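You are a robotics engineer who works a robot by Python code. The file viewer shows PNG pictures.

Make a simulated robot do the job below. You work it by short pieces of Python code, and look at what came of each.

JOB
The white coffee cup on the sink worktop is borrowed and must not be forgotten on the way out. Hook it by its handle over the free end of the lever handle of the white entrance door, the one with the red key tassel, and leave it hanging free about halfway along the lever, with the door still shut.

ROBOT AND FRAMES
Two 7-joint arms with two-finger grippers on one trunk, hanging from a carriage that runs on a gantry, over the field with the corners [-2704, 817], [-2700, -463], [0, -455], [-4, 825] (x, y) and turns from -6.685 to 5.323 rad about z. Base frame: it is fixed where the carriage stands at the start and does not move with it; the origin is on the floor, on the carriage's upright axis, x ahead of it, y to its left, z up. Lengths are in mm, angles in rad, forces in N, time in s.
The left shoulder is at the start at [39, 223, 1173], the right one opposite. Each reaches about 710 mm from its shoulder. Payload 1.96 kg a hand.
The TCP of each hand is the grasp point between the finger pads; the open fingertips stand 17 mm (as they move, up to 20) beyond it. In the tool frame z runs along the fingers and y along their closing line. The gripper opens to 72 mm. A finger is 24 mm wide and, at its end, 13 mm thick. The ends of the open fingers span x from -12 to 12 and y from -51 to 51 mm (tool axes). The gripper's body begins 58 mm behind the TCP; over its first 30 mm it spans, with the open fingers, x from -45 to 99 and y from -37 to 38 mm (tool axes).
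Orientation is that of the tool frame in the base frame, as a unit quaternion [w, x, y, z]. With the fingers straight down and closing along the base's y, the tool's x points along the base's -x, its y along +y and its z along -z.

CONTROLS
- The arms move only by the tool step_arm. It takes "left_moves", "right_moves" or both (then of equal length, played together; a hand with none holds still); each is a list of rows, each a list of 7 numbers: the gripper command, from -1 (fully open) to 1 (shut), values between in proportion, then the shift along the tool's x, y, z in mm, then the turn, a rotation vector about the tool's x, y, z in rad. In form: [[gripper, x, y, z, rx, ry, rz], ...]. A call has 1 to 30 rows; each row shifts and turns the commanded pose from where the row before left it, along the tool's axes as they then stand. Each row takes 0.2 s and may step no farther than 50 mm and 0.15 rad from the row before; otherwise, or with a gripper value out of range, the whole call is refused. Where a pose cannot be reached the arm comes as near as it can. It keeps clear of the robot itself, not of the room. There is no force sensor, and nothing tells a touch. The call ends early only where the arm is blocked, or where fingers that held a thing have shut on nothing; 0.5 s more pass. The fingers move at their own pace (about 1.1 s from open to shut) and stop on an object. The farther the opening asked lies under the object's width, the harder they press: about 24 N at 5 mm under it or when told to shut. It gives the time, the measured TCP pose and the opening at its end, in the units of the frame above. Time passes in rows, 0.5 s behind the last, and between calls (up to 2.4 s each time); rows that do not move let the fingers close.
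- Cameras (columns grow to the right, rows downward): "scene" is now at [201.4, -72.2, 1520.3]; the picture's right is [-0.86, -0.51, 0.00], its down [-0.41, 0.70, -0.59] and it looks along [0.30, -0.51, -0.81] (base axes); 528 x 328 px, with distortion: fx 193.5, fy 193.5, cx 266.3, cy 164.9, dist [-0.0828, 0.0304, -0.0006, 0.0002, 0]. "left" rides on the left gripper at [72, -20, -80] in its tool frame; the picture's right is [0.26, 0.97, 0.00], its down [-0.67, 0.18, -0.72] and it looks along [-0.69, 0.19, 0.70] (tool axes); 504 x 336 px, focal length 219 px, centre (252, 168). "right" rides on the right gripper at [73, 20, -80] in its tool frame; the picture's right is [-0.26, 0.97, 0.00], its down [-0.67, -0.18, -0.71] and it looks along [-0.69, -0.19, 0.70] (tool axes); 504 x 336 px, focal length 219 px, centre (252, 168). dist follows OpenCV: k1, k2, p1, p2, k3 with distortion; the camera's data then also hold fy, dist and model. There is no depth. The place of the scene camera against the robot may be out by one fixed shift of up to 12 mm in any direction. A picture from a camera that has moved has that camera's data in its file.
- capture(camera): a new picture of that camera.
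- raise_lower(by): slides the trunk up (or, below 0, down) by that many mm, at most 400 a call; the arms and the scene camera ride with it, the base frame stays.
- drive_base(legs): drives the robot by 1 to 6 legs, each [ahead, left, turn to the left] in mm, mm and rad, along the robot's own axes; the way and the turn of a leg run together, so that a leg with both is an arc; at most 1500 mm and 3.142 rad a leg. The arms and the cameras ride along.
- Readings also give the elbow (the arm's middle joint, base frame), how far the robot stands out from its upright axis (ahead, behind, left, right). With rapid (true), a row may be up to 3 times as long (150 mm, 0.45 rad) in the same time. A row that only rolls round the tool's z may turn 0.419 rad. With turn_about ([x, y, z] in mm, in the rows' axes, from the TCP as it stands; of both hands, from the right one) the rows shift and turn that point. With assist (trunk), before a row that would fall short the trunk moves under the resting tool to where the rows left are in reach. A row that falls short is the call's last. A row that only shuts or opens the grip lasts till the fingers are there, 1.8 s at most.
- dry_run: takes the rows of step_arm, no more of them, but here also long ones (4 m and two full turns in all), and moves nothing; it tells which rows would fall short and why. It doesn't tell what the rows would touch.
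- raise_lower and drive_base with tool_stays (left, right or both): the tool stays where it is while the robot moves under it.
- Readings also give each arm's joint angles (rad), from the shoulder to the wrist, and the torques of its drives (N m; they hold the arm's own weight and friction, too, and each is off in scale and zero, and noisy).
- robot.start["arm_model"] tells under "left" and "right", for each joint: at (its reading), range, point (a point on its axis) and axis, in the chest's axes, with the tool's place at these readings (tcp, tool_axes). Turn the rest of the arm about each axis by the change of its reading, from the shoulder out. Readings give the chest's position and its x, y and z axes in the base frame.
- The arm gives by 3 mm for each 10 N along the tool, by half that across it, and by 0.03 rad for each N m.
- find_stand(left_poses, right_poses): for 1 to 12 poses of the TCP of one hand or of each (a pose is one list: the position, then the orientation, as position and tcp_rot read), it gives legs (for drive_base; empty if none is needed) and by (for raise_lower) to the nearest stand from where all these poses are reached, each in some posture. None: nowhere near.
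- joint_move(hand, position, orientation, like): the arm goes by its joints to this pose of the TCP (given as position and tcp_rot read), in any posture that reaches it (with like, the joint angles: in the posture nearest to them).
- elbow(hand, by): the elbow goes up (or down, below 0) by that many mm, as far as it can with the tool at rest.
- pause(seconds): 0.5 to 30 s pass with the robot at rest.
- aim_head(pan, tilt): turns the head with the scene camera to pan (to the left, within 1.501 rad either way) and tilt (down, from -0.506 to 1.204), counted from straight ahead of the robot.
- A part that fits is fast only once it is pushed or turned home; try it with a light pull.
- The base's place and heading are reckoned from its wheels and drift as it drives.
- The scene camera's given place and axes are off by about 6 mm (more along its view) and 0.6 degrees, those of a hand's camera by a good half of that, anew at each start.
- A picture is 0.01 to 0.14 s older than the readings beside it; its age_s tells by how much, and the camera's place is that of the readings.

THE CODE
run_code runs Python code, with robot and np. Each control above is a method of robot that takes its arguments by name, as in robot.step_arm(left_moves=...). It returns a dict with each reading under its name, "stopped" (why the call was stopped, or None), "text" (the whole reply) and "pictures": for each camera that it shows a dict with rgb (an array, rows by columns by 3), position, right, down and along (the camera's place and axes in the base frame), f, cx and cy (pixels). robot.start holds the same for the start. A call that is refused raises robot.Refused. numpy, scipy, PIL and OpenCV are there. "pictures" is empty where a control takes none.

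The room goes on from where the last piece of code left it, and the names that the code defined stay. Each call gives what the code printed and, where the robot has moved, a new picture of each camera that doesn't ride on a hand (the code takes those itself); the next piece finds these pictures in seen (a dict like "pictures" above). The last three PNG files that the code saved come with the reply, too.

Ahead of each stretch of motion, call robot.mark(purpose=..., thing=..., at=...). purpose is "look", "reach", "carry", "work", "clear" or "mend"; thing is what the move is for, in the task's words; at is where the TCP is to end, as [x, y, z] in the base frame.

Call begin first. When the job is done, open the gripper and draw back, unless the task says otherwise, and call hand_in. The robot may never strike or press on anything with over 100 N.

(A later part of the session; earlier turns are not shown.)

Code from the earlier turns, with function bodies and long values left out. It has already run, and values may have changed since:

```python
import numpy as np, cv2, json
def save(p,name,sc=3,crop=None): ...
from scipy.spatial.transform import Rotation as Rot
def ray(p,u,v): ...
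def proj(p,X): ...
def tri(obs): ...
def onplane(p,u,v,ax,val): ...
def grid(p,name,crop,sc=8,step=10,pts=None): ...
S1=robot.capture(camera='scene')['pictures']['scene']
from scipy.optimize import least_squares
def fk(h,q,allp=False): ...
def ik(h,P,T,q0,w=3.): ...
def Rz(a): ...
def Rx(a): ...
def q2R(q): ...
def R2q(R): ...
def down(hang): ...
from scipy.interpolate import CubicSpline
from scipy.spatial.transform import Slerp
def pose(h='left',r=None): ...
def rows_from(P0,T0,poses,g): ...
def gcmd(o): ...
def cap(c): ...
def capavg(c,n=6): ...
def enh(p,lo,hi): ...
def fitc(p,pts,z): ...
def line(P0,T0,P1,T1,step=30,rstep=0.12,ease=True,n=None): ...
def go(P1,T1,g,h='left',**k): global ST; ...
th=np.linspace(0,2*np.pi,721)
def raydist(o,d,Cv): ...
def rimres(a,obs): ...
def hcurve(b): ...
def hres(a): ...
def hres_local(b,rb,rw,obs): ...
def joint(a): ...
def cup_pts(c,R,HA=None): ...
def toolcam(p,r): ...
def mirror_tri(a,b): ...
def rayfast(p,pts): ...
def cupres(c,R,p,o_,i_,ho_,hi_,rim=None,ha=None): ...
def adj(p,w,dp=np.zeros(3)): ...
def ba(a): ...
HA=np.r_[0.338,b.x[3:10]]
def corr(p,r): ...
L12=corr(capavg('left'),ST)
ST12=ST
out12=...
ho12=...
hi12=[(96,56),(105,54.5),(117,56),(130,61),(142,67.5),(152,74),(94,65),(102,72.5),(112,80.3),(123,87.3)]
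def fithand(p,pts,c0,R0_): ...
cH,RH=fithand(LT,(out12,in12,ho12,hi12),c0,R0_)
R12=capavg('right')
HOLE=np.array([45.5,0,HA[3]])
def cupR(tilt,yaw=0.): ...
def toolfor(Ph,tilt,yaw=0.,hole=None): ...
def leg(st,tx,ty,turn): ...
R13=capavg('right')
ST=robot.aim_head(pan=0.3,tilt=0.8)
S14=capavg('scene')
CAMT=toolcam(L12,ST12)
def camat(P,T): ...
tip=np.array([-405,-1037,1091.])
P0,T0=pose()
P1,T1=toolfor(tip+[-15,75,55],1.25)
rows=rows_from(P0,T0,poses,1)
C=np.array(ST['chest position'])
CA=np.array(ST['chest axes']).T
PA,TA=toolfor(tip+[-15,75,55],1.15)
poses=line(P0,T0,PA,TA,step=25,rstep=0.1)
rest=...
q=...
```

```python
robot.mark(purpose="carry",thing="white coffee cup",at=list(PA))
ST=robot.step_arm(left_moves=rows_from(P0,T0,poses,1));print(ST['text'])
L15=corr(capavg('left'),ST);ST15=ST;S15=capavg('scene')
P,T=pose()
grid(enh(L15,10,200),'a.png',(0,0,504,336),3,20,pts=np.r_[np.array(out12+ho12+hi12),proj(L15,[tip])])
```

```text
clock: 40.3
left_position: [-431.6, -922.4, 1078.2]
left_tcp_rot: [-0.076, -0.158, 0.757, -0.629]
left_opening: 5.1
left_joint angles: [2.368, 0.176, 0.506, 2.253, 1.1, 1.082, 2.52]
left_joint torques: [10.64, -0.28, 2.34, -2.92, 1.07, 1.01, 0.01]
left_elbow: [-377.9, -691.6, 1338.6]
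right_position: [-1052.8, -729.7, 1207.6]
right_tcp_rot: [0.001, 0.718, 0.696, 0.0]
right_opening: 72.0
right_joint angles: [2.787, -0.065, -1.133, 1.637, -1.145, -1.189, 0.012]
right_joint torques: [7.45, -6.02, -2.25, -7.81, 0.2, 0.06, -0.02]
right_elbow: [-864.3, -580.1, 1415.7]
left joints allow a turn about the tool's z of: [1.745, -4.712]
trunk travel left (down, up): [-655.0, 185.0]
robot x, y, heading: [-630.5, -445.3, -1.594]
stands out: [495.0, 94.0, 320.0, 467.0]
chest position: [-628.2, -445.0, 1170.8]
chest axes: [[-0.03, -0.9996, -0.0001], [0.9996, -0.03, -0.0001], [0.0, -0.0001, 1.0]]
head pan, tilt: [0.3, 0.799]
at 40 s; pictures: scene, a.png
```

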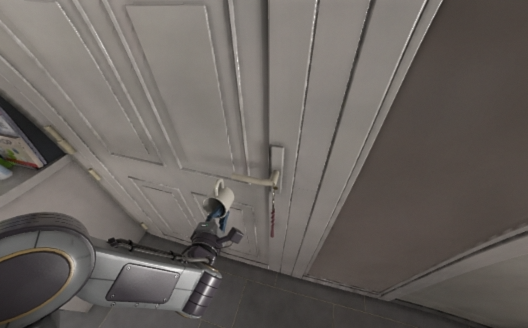

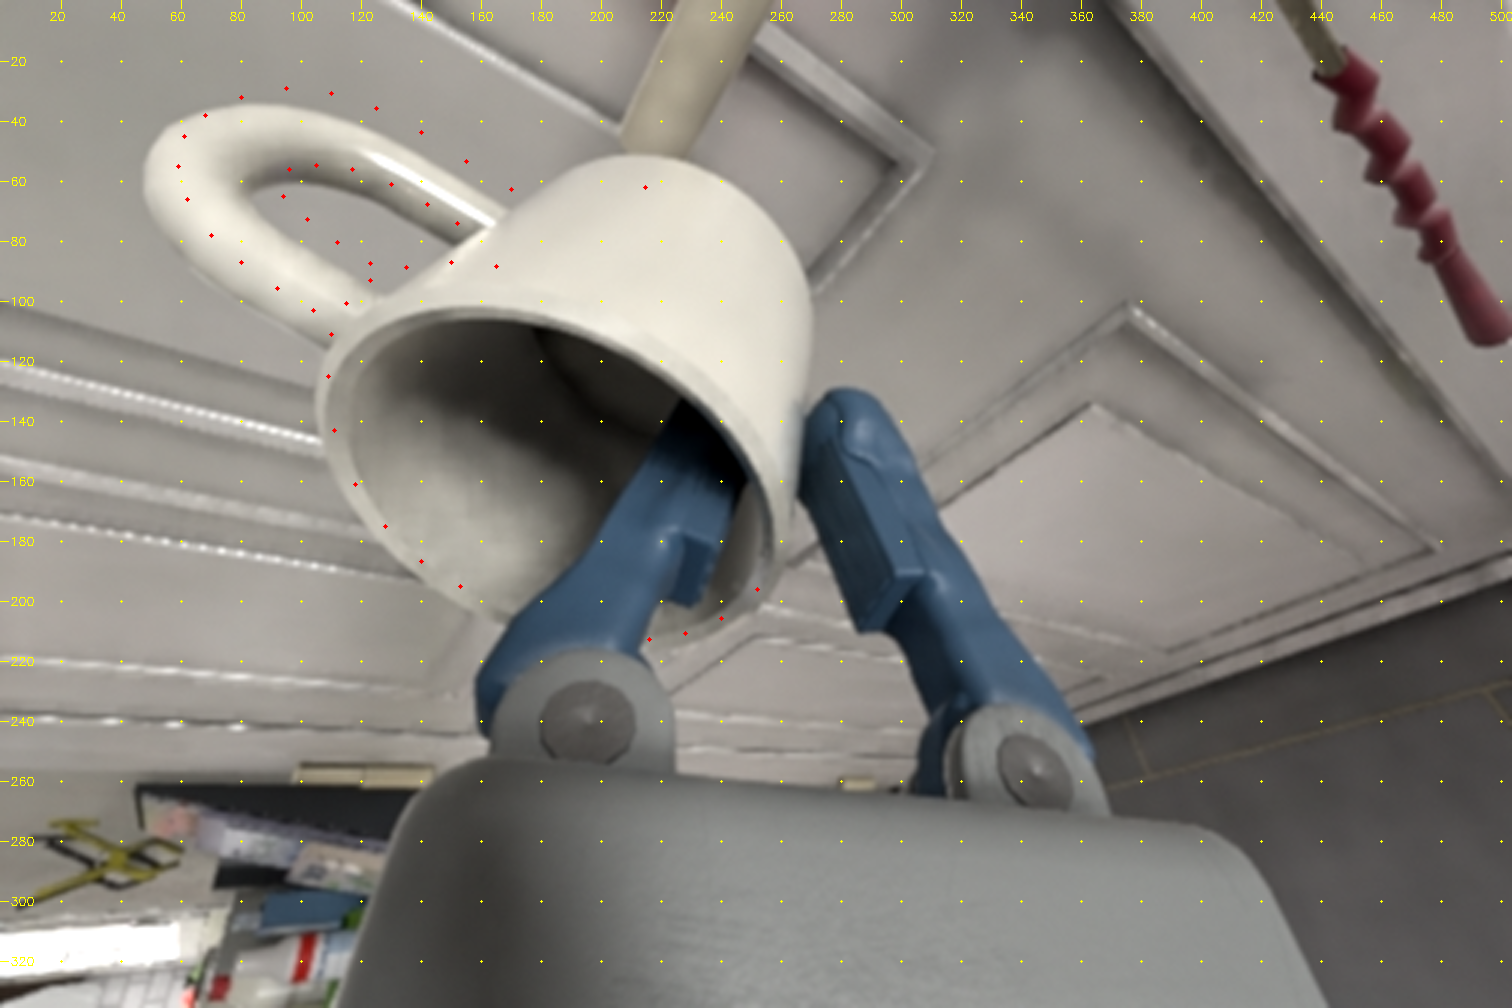

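```python
grid(enh(L15,60,210),'a.png',(40,0,280,220),6,10)
def snap(p,pts,w=3,chan=None,closed=False):
    im=p.get('rgbf',p['rgb']).astype(np.float32)
    im=im.mean(2) if chan is None else im@np.array(chan,np.float32)
    from scipy.ndimage import map_coordinates
    a=np.array(pts,float);t=np.gradient(a,axis=0);t/=np.linalg.norm(t,axis=1)[:,None];n=np.stack([-t[:,1],t[:,0]],1);out=[]
    ss=np.arange(-w-1,w+1.01,0.1)
    for x,nn,tt in zip(a,n,t):
        v=np.mean([map_coordinates(im,[(x[1]+k*tt[1]+ss*nn[1]),(x[0]+k*tt[0]+ss*nn[0])],order=3,mode='nearest') for k in(-1,0,1)],0)
        g=np.abs(v[20:]-v[:-20]);out.append(x+ss[10:-10][g.argmax()]*nn)
    return [tuple(o) for o in out]
YB=[0.5,0.5,-1]
la15=snap(L15,[(225-0.42*v,v) for v in range(3,46,6)],4,YB)
lb15=snap(L15,[(256-0.53*v,v) for v in range(3,50,6)],4,YB)
print(np.array(la15),np.array(lb15))
grid(enh(L15,60,210),'b.png',(185,0,280,70),12,10,pts=la15+lb15)
grid(enh(S15,50,220),'c.png',(190,160,290,250),10,10)
```

```text
[[224.293   3.232]
 [221.681   9.194]
 [218.977  15.116]
 [216.364  21.077]
 [213.66   27.   ]
 [210.587  32.768]
 [208.067  38.768]
 [205.916  44.923]] [[255.735   3.702]
 [252.025   9.421]
 [248.845  15.421]
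 [245.93   21.562]
 [242.132  27.234]
 [238.51   33.   ]
 [235.153  38.906]
 [232.327  45.094]]
at 40 s; pictures: a.png, b.png, c.png
```

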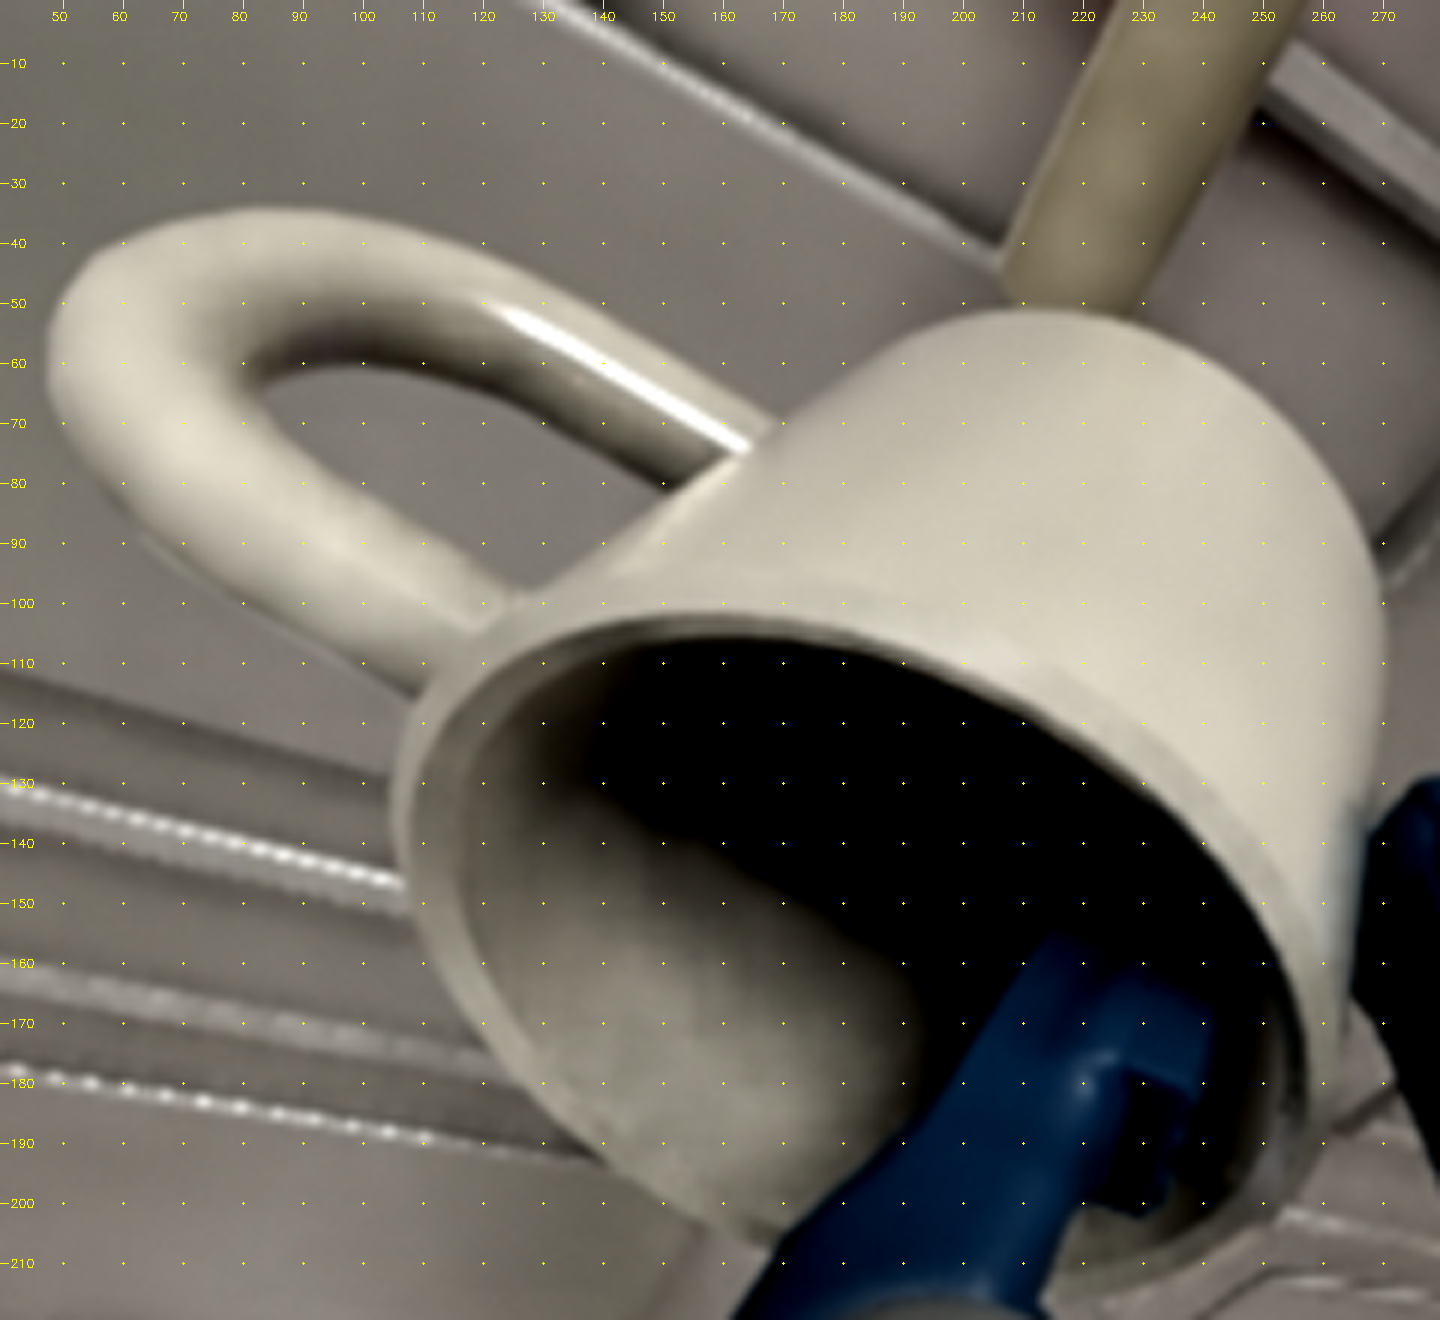

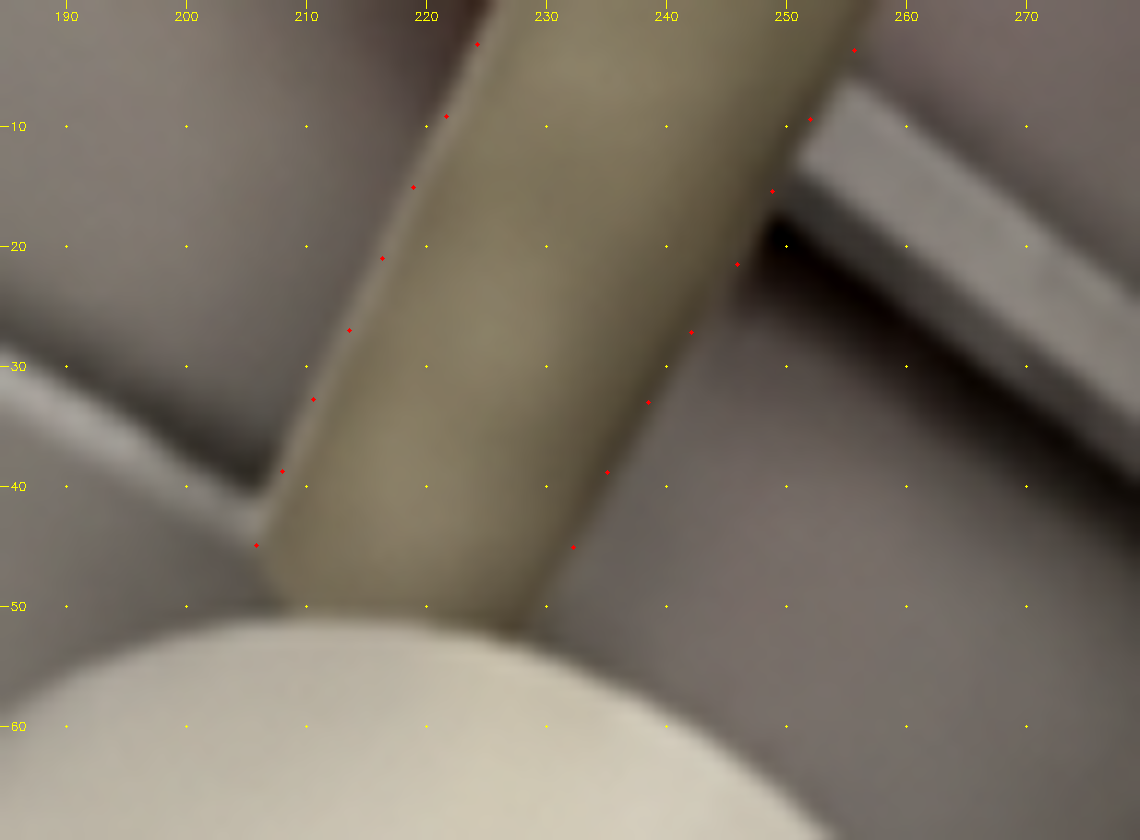

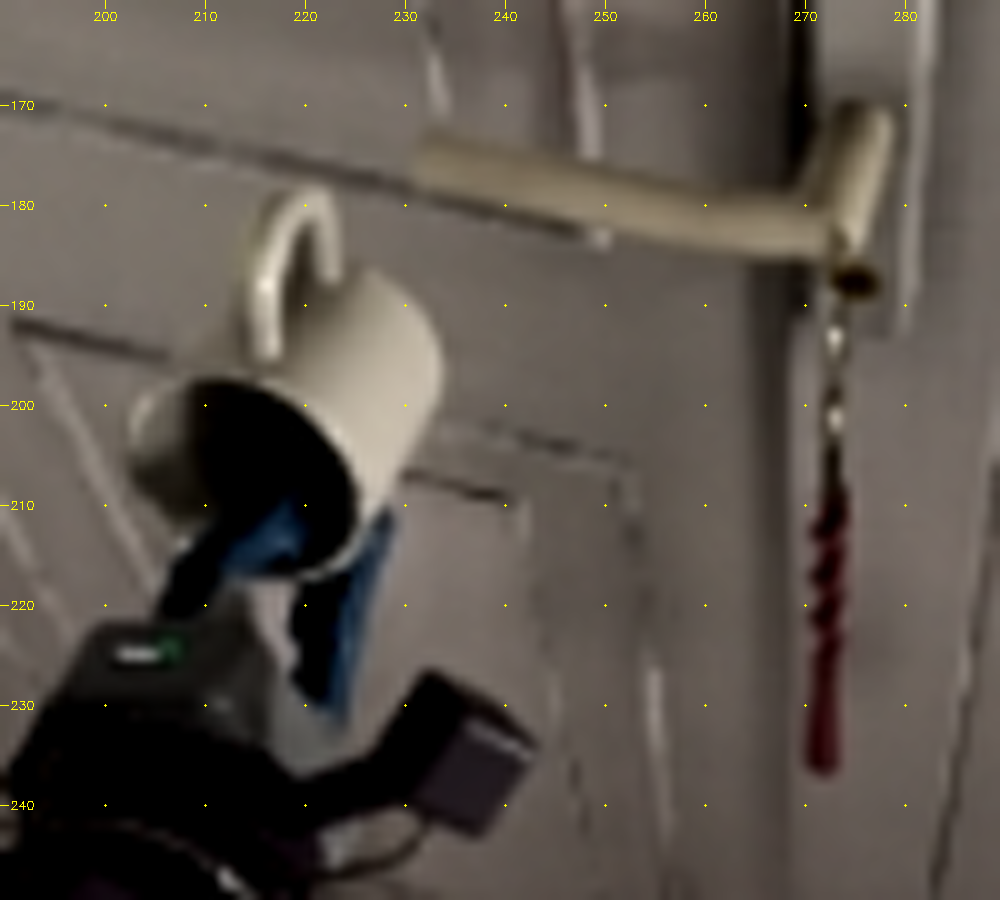

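```python
out15=[(104.5,135),(106,122),(110,113),(107,150),(113,164),(122,177),(133,188),(146,198),(160,205.5),(222,214.5),(236,212),(250,204.5),(259,194)]
in15=[(116,141),(118.5,128),(126,117),(138,109),(150,106.2),(163,105.3),(180,107),(197,112),(214,120.3),(230,131.7),(242,143.5),(250,156)]
ho15=[(47.3,59),(49.3,50),(55,42.5),(64,37.5),(76,34.5),(90,34),(105,37),(120,42.5),(135,50.5),(150,59.7),(164,67.7),(49.5,69),(56,80),(66,91.5),(80,101),(94,109),(105,115)]
hi15=[(86,63),(96,60.7),(108,61.7),(120,65.3),(134,72),(146,78.7),(85,68.5),(94,77.3),(105,85),(118,93.3)]
LT=toolcam(L15,ST15);print(LT['position'],CAMT['position'])
cH,RH=fithand(LT,(out15,in15,ho15,hi15),cH,RH);print(RH)
P,T=pose();cw,Rw=P+T@cH,T@RH;print(Rw, cw+Rw@HOLE)
grid(enh(S15,50,220),'a.png',(195,165,250,225),16,10,pts=proj(S15,cup_pts(cw,Rw)))
def lever_edges(p,la,lb,y):
    o=p['position'];out=[]
    for pts in (la,lb):
        X=np.array([onplane(p,*x,1,y) for x in pts]);out.append(X)
    return out
for y in (-1030,-1040):
    a,b_=lever_edges(L15,la15,lb15,y);print(a[:,[0,2]].T,b_[:,[0,2]].T)
print(L15['position'])
print(tri([(L15,217,52),(S15,231.5,176)]))
```

```text
[ 70.001 -26.913 -78.012] [ 71.748 -25.163 -79.938]
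[ -1.852 -36.57  -13.349   0.052  -0.084   0.008] 0.2968452139927458
[[ 0.339 -0.941  0.021]
 [-0.93  -0.338 -0.144]
 [ 0.142  0.029 -0.989]]
[[ 0.005  0.999 -0.054]
 [-0.335  0.053  0.941]
 [ 0.942  0.013  0.335]] [-416.919 -957.337 1147.403]
[[-447.312 -443.449 -439.432 -435.276 -430.951 -426.413 -421.766 -416.969]
 [1105.75  1105.577 1105.461 1105.276 1105.15  1105.285 1105.018 1104.462]] [[-458.265 -454.257 -450.166 -445.946 -441.479 -436.863 -432.091 -427.161]
 [1088.203 1088.414 1088.228 1087.829 1088.115 1088.269 1088.212 1087.707]]
[[-444.509 -440.419 -436.164 -431.764 -427.183 -422.377 -417.457 -412.376]
 [1103.698 1103.515 1103.392 1103.197 1103.063 1103.206 1102.923 1102.335]] [[-456.109 -451.865 -447.532 -443.063 -438.332 -433.444 -428.391 -423.169]
 [1085.116 1085.339 1085.143 1084.72  1085.023 1085.186 1085.125 1084.59 ]]
[-494.812 -860.51  1140.524]
(array([ -410.174, -1033.811,  1094.11 ]), [4.214653298001459, 4.214653298001609])
at 40 s; pictures: a.png
```

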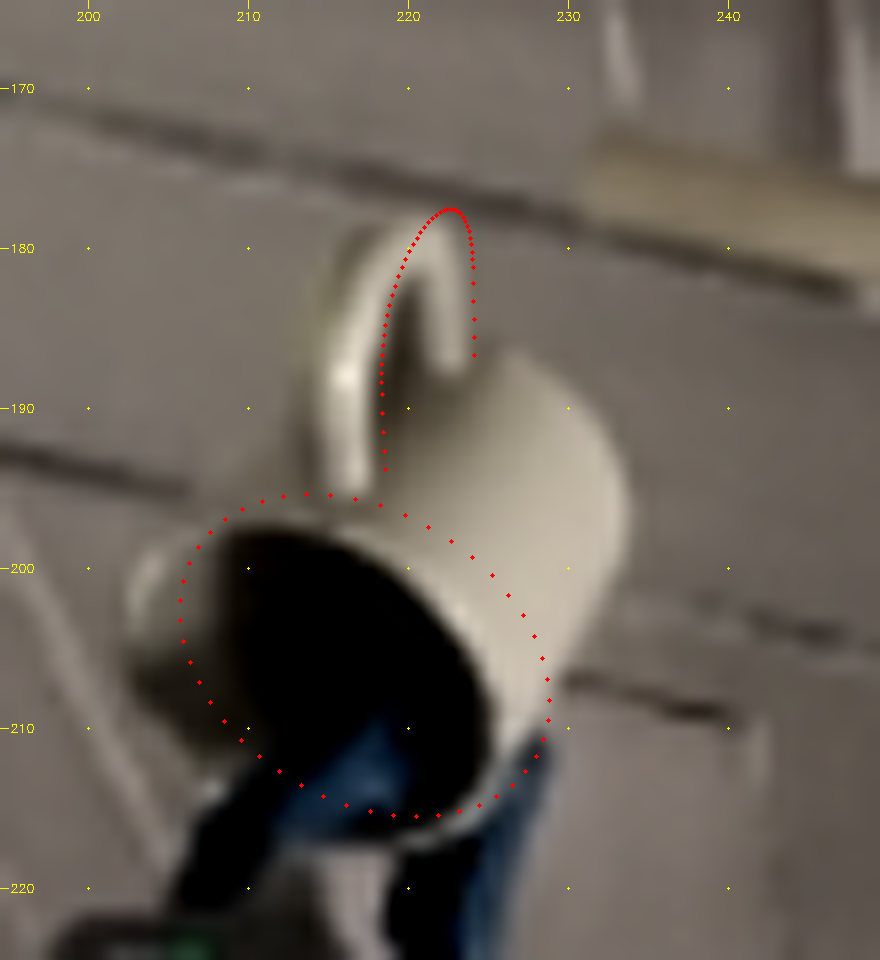

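```python
DS=np.array([-2.5,1.7])
ea=snap(S14,[(u,172.7+0.185*(min(u,262)-232)) for u in range(234,269,3)],2,YB)
eb=snap(S14,[(u-1,178.7+0.185*(min(u,264)-232)) for u in range(234,269,3)],2,YB)
mid=(np.array(ea)+np.array(eb))/2
print(np.array([onplane(S15,*(m-DS),2,1094) for m in mid])[:,:2].T)
tip,e=tri([(L15,217,52),(S15,*(np.array([231.5,175.8])-DS))]);print(tip,e)
tip=np.array([-411,-1040,1094.])
P0,T0=pose();H0=P0+T0@(cH+RH@HOLE)
W=np.array([H0,tip+[14,48,16],tip+[20,18,2],tip+[20,0,0]])
d=np.r_[0,np.cumsum(np.linalg.norm(np.diff(W,axis=0),axis=1))];cs=CubicSpline(d/d[-1],W)
PB,TB=toolfor(W[-1],1.23,0.02)
sl=Slerp([0,1],Rot.from_matrix([T0,TB]))
w=np.array([.5,1,1,1,1,.9,.7,.4]);tt=np.minimum(w.cumsum()/w.sum(),1)
poses=[(cs(t)-sl(t).as_matrix()@(cH+RH@HOLE),sl(t).as_matrix()) for t in tt]
def clear(P,T,tip):
    c,R=P+T@cH,T@RH;Lv=(np.array([tip-[s_,0.02*s_,0] for s_ in np.arange(4,130,1.)])-c)@R
    r,z=hcurve(HA[1:6]);Hc=np.stack([r,0*r,z],1)
    dh=np.linalg.norm(Lv[:,None]-Hc[None],axis=2).min()-5.4-9
    db=np.hypot(np.maximum(np.hypot(Lv[:,0],Lv[:,1])-33.1,0),np.maximum(np.abs(Lv[:,2]+33)-35,0)).min()-9
    return round(dh,1),round(db,1)
cl=[clear(P,T,tip) for P,T in poses];print(np.array(cl).T)
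```

```text
[[ -416.438  -426.062  -435.706  -445.118  -454.592  -464.001  -473.382
   -482.698  -491.836  -500.983  -510.108  -518.908]
 [-1043.36  -1043.528 -1043.308 -1043.852 -1043.818 -1043.781 -1043.554
  -1043.325 -1043.846 -1044.177 -1044.641 -1046.094]]
[ -409.59  -1044.056  1091.288] [0.41787432620697895, 0.4178743262071659]
[[57.9 45.9 33.3 21.4 12.5 10.1 12.8 15.4]
 [41.5 29.4 17.7 11.  12.7 13.1 11.2  9.2]]
at 40 s; pictures: none, as the robot has not moved
```

```python
tip=np.array([-410,-1044,1093.])
W=np.array([H0,tip+[15,50,17],tip+[20,18,2],tip+[19,0,0]])
d=np.r_[0,np.cumsum(np.linalg.norm(np.diff(W,axis=0),axis=1))];cs=CubicSpline(d/d[-1],W)
PB,TB=toolfor(W[-1],1.23,0.01)
sl=Slerp([0,1],Rot.from_matrix([T0,TB]))
poses=[(cs(t)-sl(t).as_matrix()@(cH+RH@HOLE),sl(t).as_matrix()) for t in tt]
robot.mark(purpose="carry",thing="white coffee cup",at=list(PB))
ST=robot.step_arm(left_moves=rows_from(P0,T0,poses,1));print(PB,ST['stopped'],ST['left_position'],ST['left_opening'],ST['left_joint angles'],ST['left_joint torques'])
L16=corr(capavg('left'),ST);ST16=ST;S16=capavg('scene')
grid(enh(L16,40,210),'a.png',(40,0,280,220),6,10,pts=np.r_[np.array(out15+in15+ho15+hi15),proj(L16,[tip])])
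grid(enh(S16,50,220),'b.png',(195,150,285,225),12,10)
```

```text
[ -405.083 -1008.502  1023.958] None [-404.3, -1008.3, 1025.0] 5.1 [2.199, -0.045, -0.014, 1.845, 0.166, 1.011, 2.107] [13.09, -0.57, -1.14, -4.22, 0.32, 1.19, -0.05]
at 43 s; pictures: scene, a.png, b.png
```

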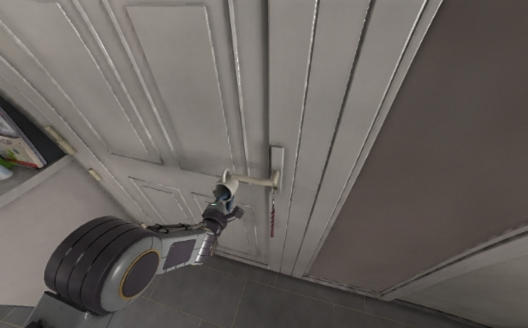

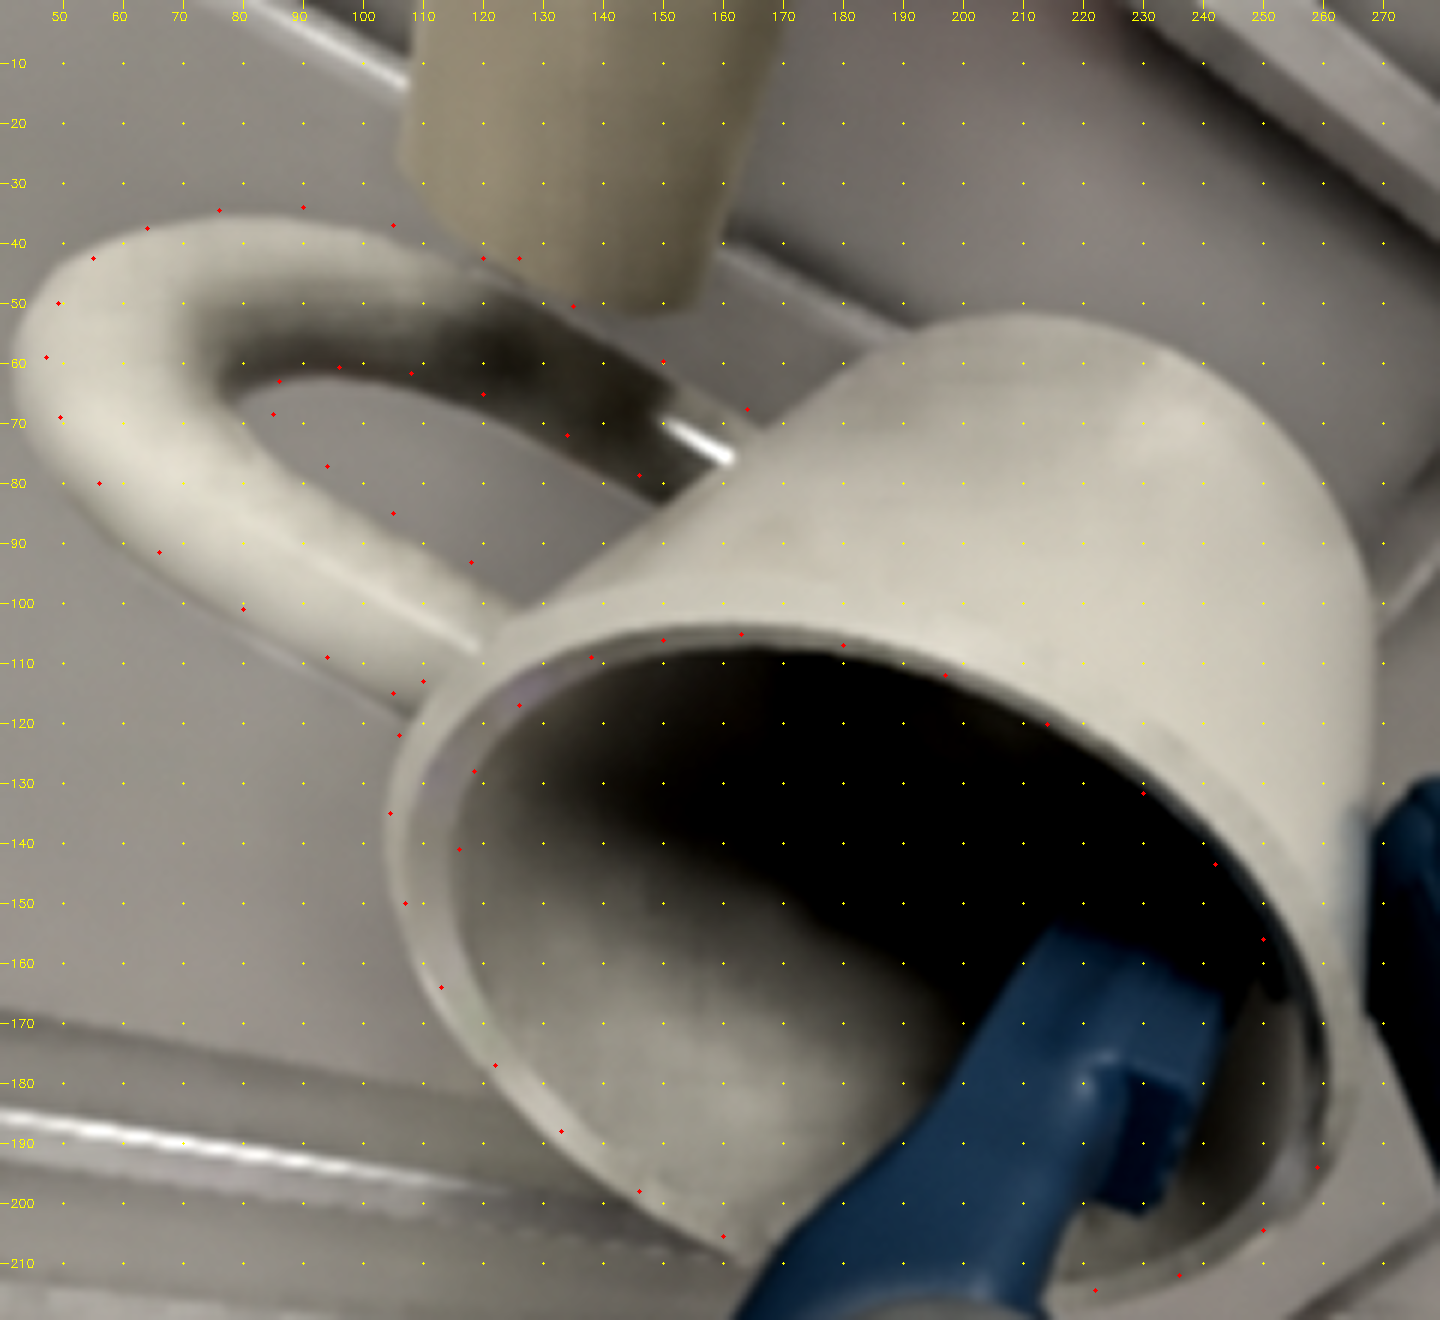

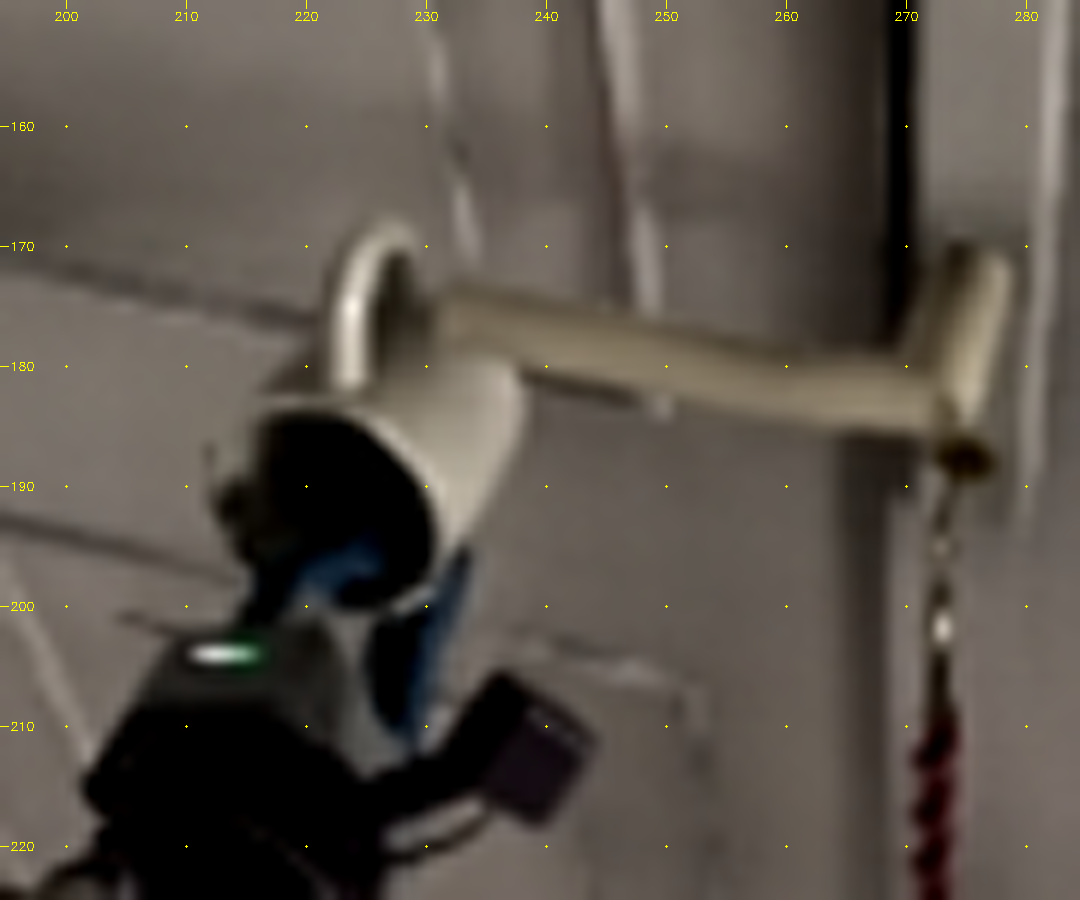

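```python
out16=[(103.3,138),(105,125),(108.5,117),(105.5,153),(112,168),(122,180.5),(133,191.3),(146,200.5),(158,207),(224,216.5),(238,214),(252,206),(261,195)]
in16=[(114.3,143),(117,130),(125,118.5)]+snap(L16,[(138,110.5),(150,108),(163,107),(180,108),(197,112.5),(214,120),(230,130.5),(243,142),(252,154)],2)
ho16=snap(L16,[(52,82),(45,72),(41.7,61),(44,51),(50,44),(60,39),(72,35.5),(86,35.3),(100,37.5),(110,41)],2)+[(140,55.5),(150,61.5),(162,69),(66,96.5),(80,105.5),(94,113.3),(104,118.5)]
hi16=snap(L16,[(84,64),(95,62.3),(108,64),(120,68),(134,75),(146,81.3)],2)+snap(L16,[(81,71),(90,79.5),(103,88),(116,96)],2)
la16=snap(L16,[(108.7-0.12*v,v) for v in range(3,26,4)],3,YB)
lb16=snap(L16,[(171.3-0.31*v,v) for v in range(3,48,6)],3,YB)
end16=snap(L16,[(108,33),(113,38.5),(119,43),(126,47),(133,50),(141,52),(149,52.3)],2,YB)
grid(enh(L16,40,210),'a.png',(35,0,185,125),10,10,pts=out16+in16+ho16+hi16+la16+lb16+end16)
LT=toolcam(L16,ST16);print(LT['position'])
cH,RH=fithand(LT,(out16,in16,ho16,hi16),cH,RH);print(RH)
P,T=pose();cw,Rw=P+T@cH,T@RH;print(Rw,'hole',cw+Rw@HOLE)
def levres(a,p,la,lb,end=()):
    y0,z0,ry,rz,xt=a;res=[];o=p['position']
    for pts,sg in((la,1),(lb,-1)):
        for d in rayfast(p,pts):
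            n=np.array([d[2],-d[1]]);n/=np.linalg.norm(n)
            res.append(n@(o[1:]-[y0,z0])-sg*np.hypot(n[0]*ry,n[1]*rz))
    E=np.stack([xt+0*th,y0+ry*np.cos(th),z0+rz*np.sin(th)],1)
    for x in end:
        X=onplane(p,*x,0,xt);sg=np.sign(np.hypot((X[1]-y0)/ry,(X[2]-z0)/rz)-1) if X[1]>y0 else -1
        res.append(sg*raydist(*ray(p,*x),E[np.cos(th)>-0.2]).min())
    return np.array(res)
f=least_squares(lambda a:np.r_[levres(a,L15,la15,lb15,[(207,48.5)]),levres(a,L16,la16,lb16,end16)],[-1044,1093,8,9,-410]);print(f.x,f.fun.std())
LEV=f.x
for y in(-1036,-1040,-1044):
    f=least_squares(lambda a:levres(np.r_[y,a],L16,la16,lb16,end16),[1093,8,9,-410]);g=least_squares(lambda a:levres(np.r_[y,a[0],7,a[1],a[2]],L15,la15,lb15,[(207,48.5)]),[1093,9,-410]);print(y,f.x,g.x)
a=onplane(R12,150,183.1,0,-440);print('R12 width', 12.3/218.9*((np.array([-448,-1048,1086])-R12['position'])@R12['along']))
grid(enh(S16,50,220),'b.png',(205,160,255,210),18,10,pts=proj(S16,np.r_[cup_pts(cw,Rw),[[LEV[4]-k,LEV[0],LEV[1]] for k in range(0,70,5)]])+DS)
```

```text
[ 71.504 -25.146 -76.407]
[  0.482 -33.787 -13.607   0.014  -0.027   0.011] 0.3368330917224354
[[ 0.329 -0.944  0.025]
 [-0.937 -0.33  -0.114]
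 [ 0.116  0.014 -0.993]]
[[ 0.01   1.    -0.02 ]
 [-0.308  0.022  0.951]
 [ 0.951 -0.003  0.308]] hole [ -392.835 -1042.387  1093.471]
[-1049.357  1091.74      4.762     9.471  -408.661] 0.3620655887521625
-1036 [1091.034    9.615    8.243 -418.851] [1095.206    8.673 -414.104]
-1040 [1091.238   10.036    8.605 -416.792] [1094.168    8.878 -412.223]
-1044 [1091.442   10.459    8.966 -414.733] [1093.134    9.086 -410.359]
R12 width 18.43090830973047
at 43 s; pictures: a.png, b.png
```

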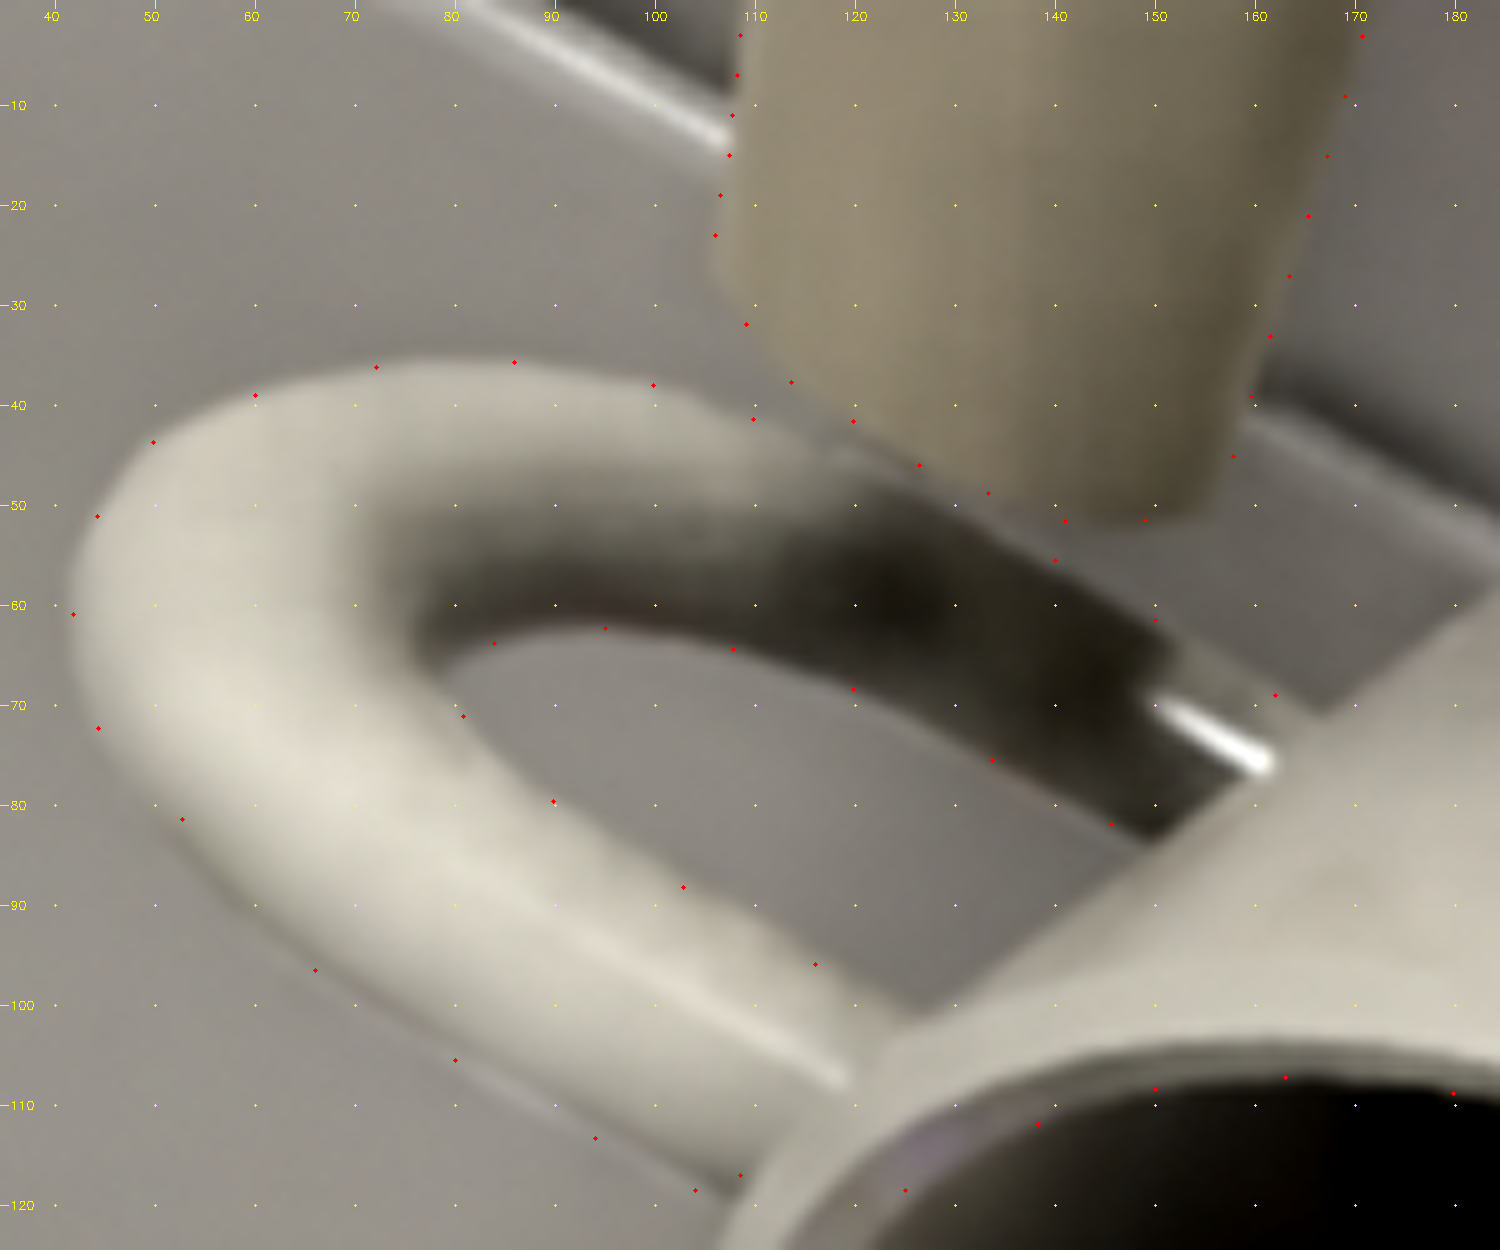

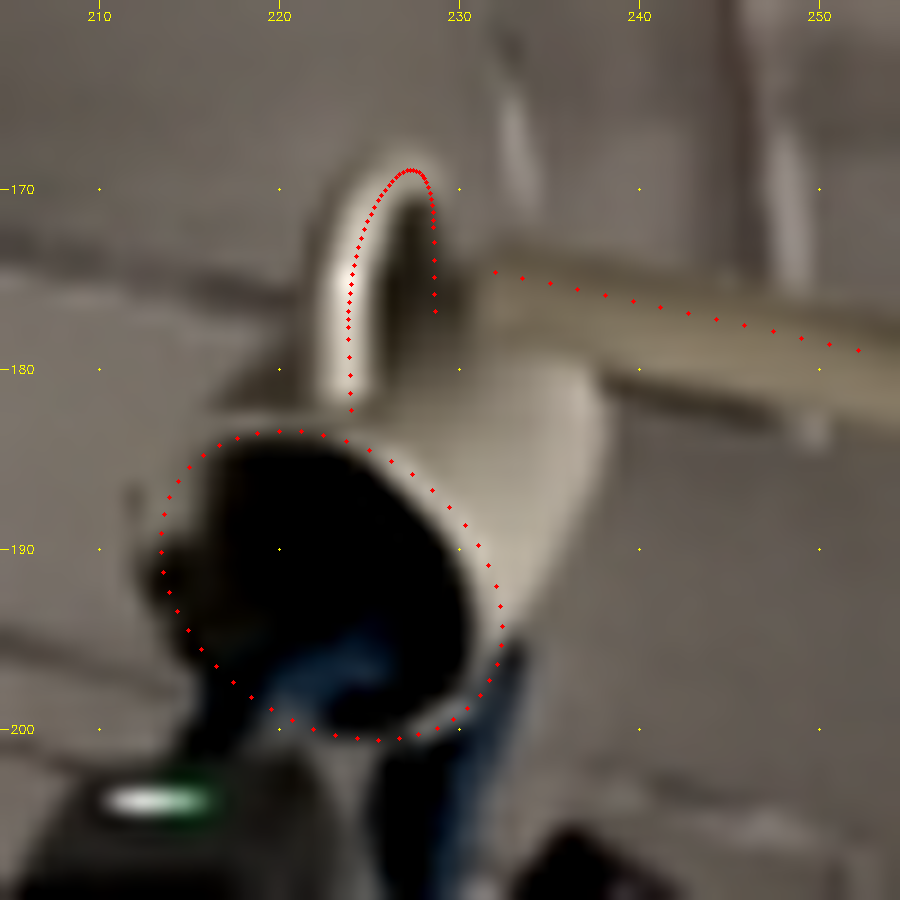

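```python
P0,T0=pose()
offs=[(-2,-1.3,-1.2),(-6,-2.4,-2.2),(-12,-2.4,-2.2),(-18,-2.5,-2.2),(-24,-2.5,-2.2),(-30,-2.6,-2.2),(-34,-2.6,-2.2)]
poses=[(P0+np.array(o),T0) for o in offs]
robot.mark(purpose="carry",thing="white coffee cup",at=list(poses[-1][0]))
ST=robot.step_arm(left_moves=rows_from(P0,T0,poses,1));print(poses[-1][0],ST['stopped'],ST['left_position'],ST['left_opening'],ST['left_joint angles'],ST['left_joint torques'])
L17=corr(capavg('left'),ST);ST17=ST;S17=capavg('scene')
grid(enh(L17,40,210),'a.png',(20,0,280,220),6,10,pts=out16+in16+ho16+hi16+la16+lb16)
grid(enh(S17,50,220),'b.png',(195,150,285,225),12,10)
```

```text
[ -438.3 -1010.9  1022.8] None [-438.3, -1011.9, 1023.6] 5.1 [2.178, -0.019, 0.161, 1.81, 0.365, 0.991, 2.131] [13.34, 0.72, 0.37, -4.71, 0.52, 1.09, 0.03]
at 45 s; pictures: scene, a.png, b.png
```

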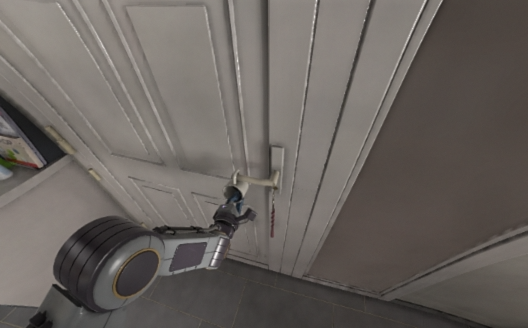

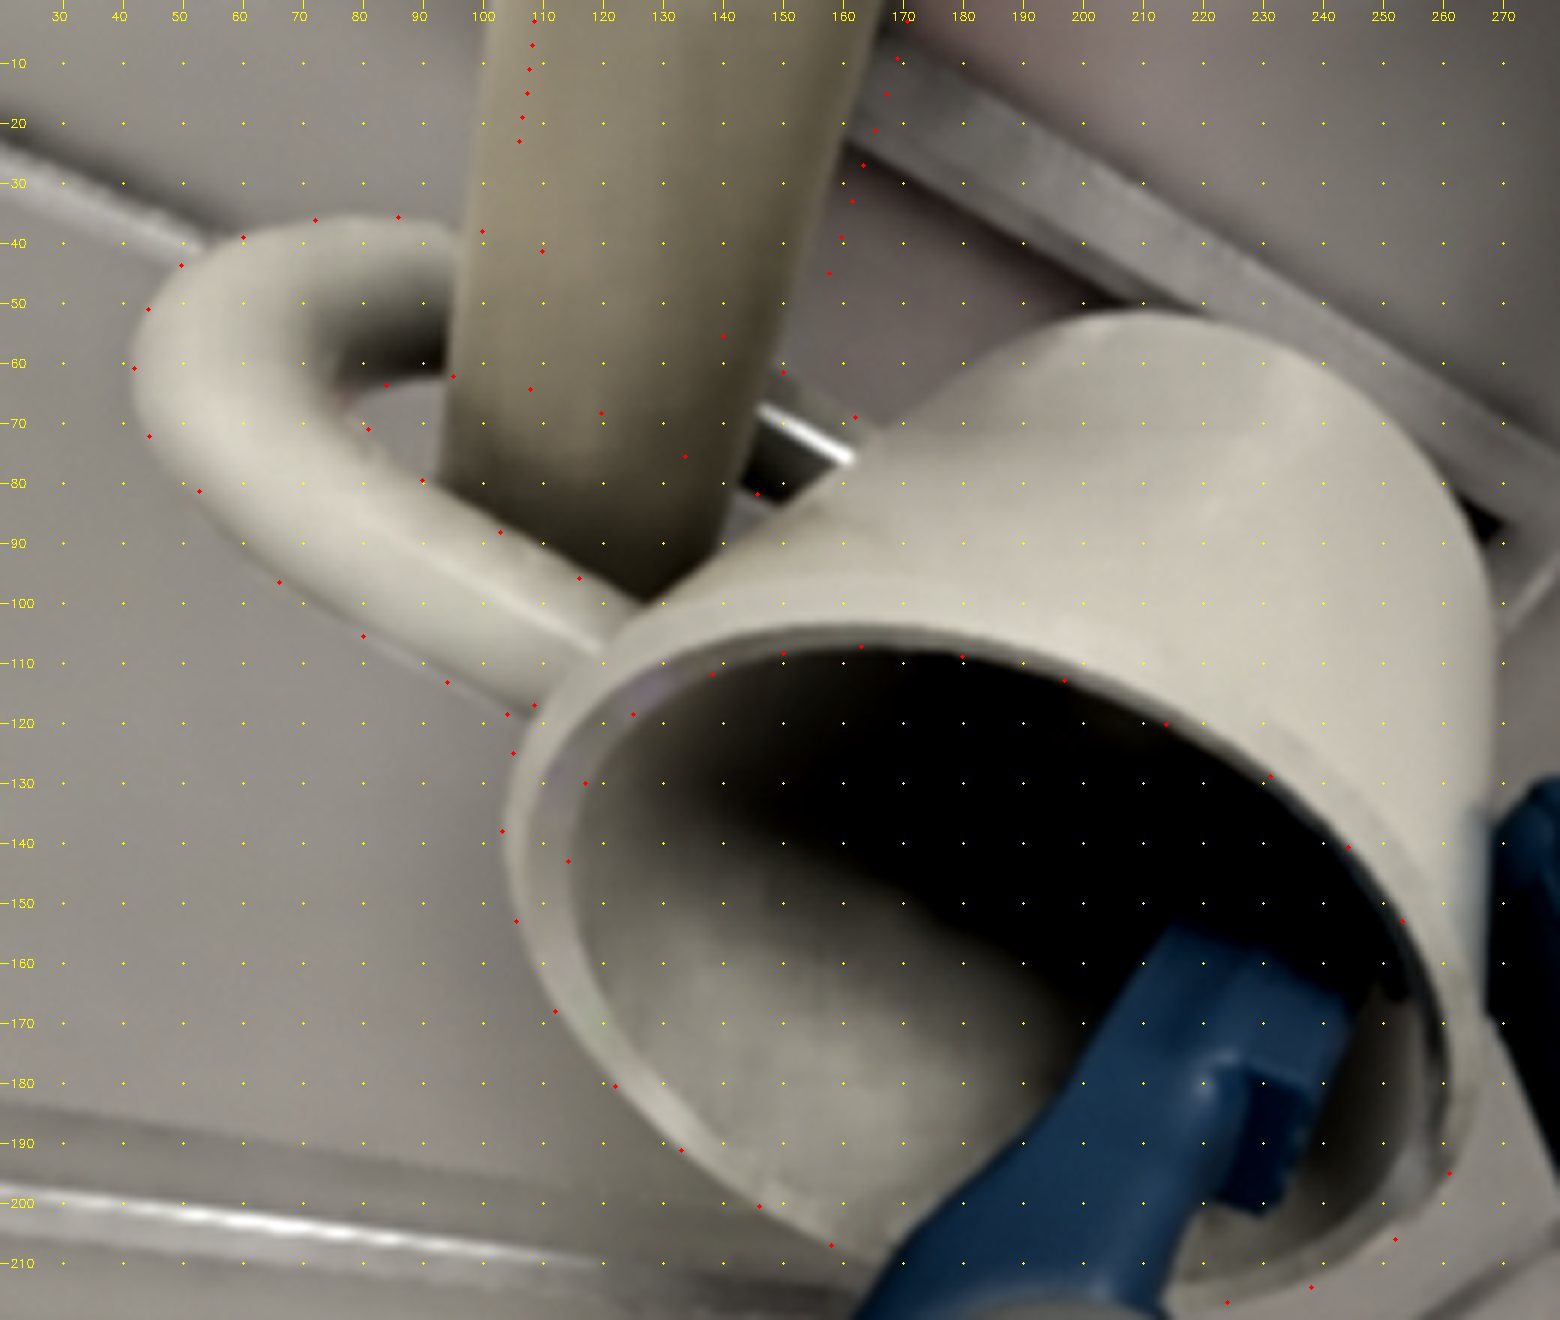

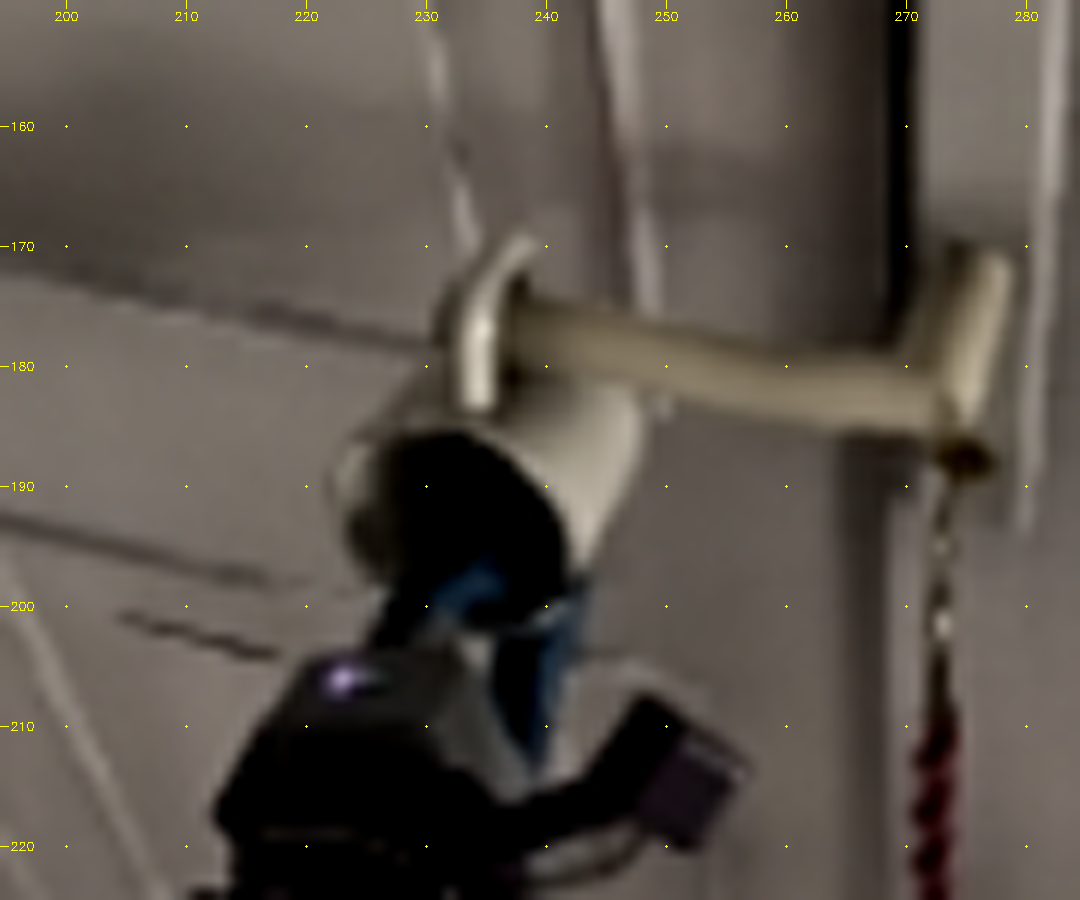

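```python
xs=[onplane(S17,*(np.array(u)-DS),2,1092)[0] for u in ((231.5,175.8),(272.8,182.5),(276,183))];print('tip, pivot, end',xs)
P0,T0=pose();H0=P0+T0@(cH+RH@HOLE);print(H0)
steps=[(-4,0,.0),(-13,0,.02),(-23,0,.045),(-33,0,.07),(-42,-.3,.09),(-47.5,-1.2,.10),(-49,-2.5,.10),(-49,-3.5,.10)]
poses=[]
for dx,dz,a in steps:
    R=Rx(-a);poses.append((H0+[dx,0.005*dx,dz]+R@(P0-H0),R@T0))
robot.mark(purpose="carry",thing="white coffee cup",at=list(poses[-1][0]))
ST=robot.step_arm(left_moves=rows_from(P0,T0,poses,1));print(poses[-1][0],ST['stopped'],ST['left_position'],ST['left_opening'],ST['left_joint angles'],ST['left_joint torques'])
L18=corr(capavg('left'),ST);ST18=ST;S18=capavg('scene')
grid(enh(L18,30,210),'a.png',(0,0,504,300),3,20,pts=out16+in16+ho16+hi16)
grid(enh(S18,50,220),'b.png',(205,150,295,225),12,10)
```

```text
tip, pivot, end [np.float64(-409.07490957853804), np.float64(-536.5443858829957), np.float64(-546.0713662584235)]
[ -426.66  -1045.899  1092.086]
[ -487.3   -1019.152  1017.048] None [-487.3, -1020.0, 1016.9] 5.1 [2.023, -0.023, 0.393, 1.669, 0.663, 1.1, 2.196] [11.73, -0.1, 1.44, -3.25, 0.14, 0.52, -0.08]
at 47 s; pictures: scene, a.png, b.png
```

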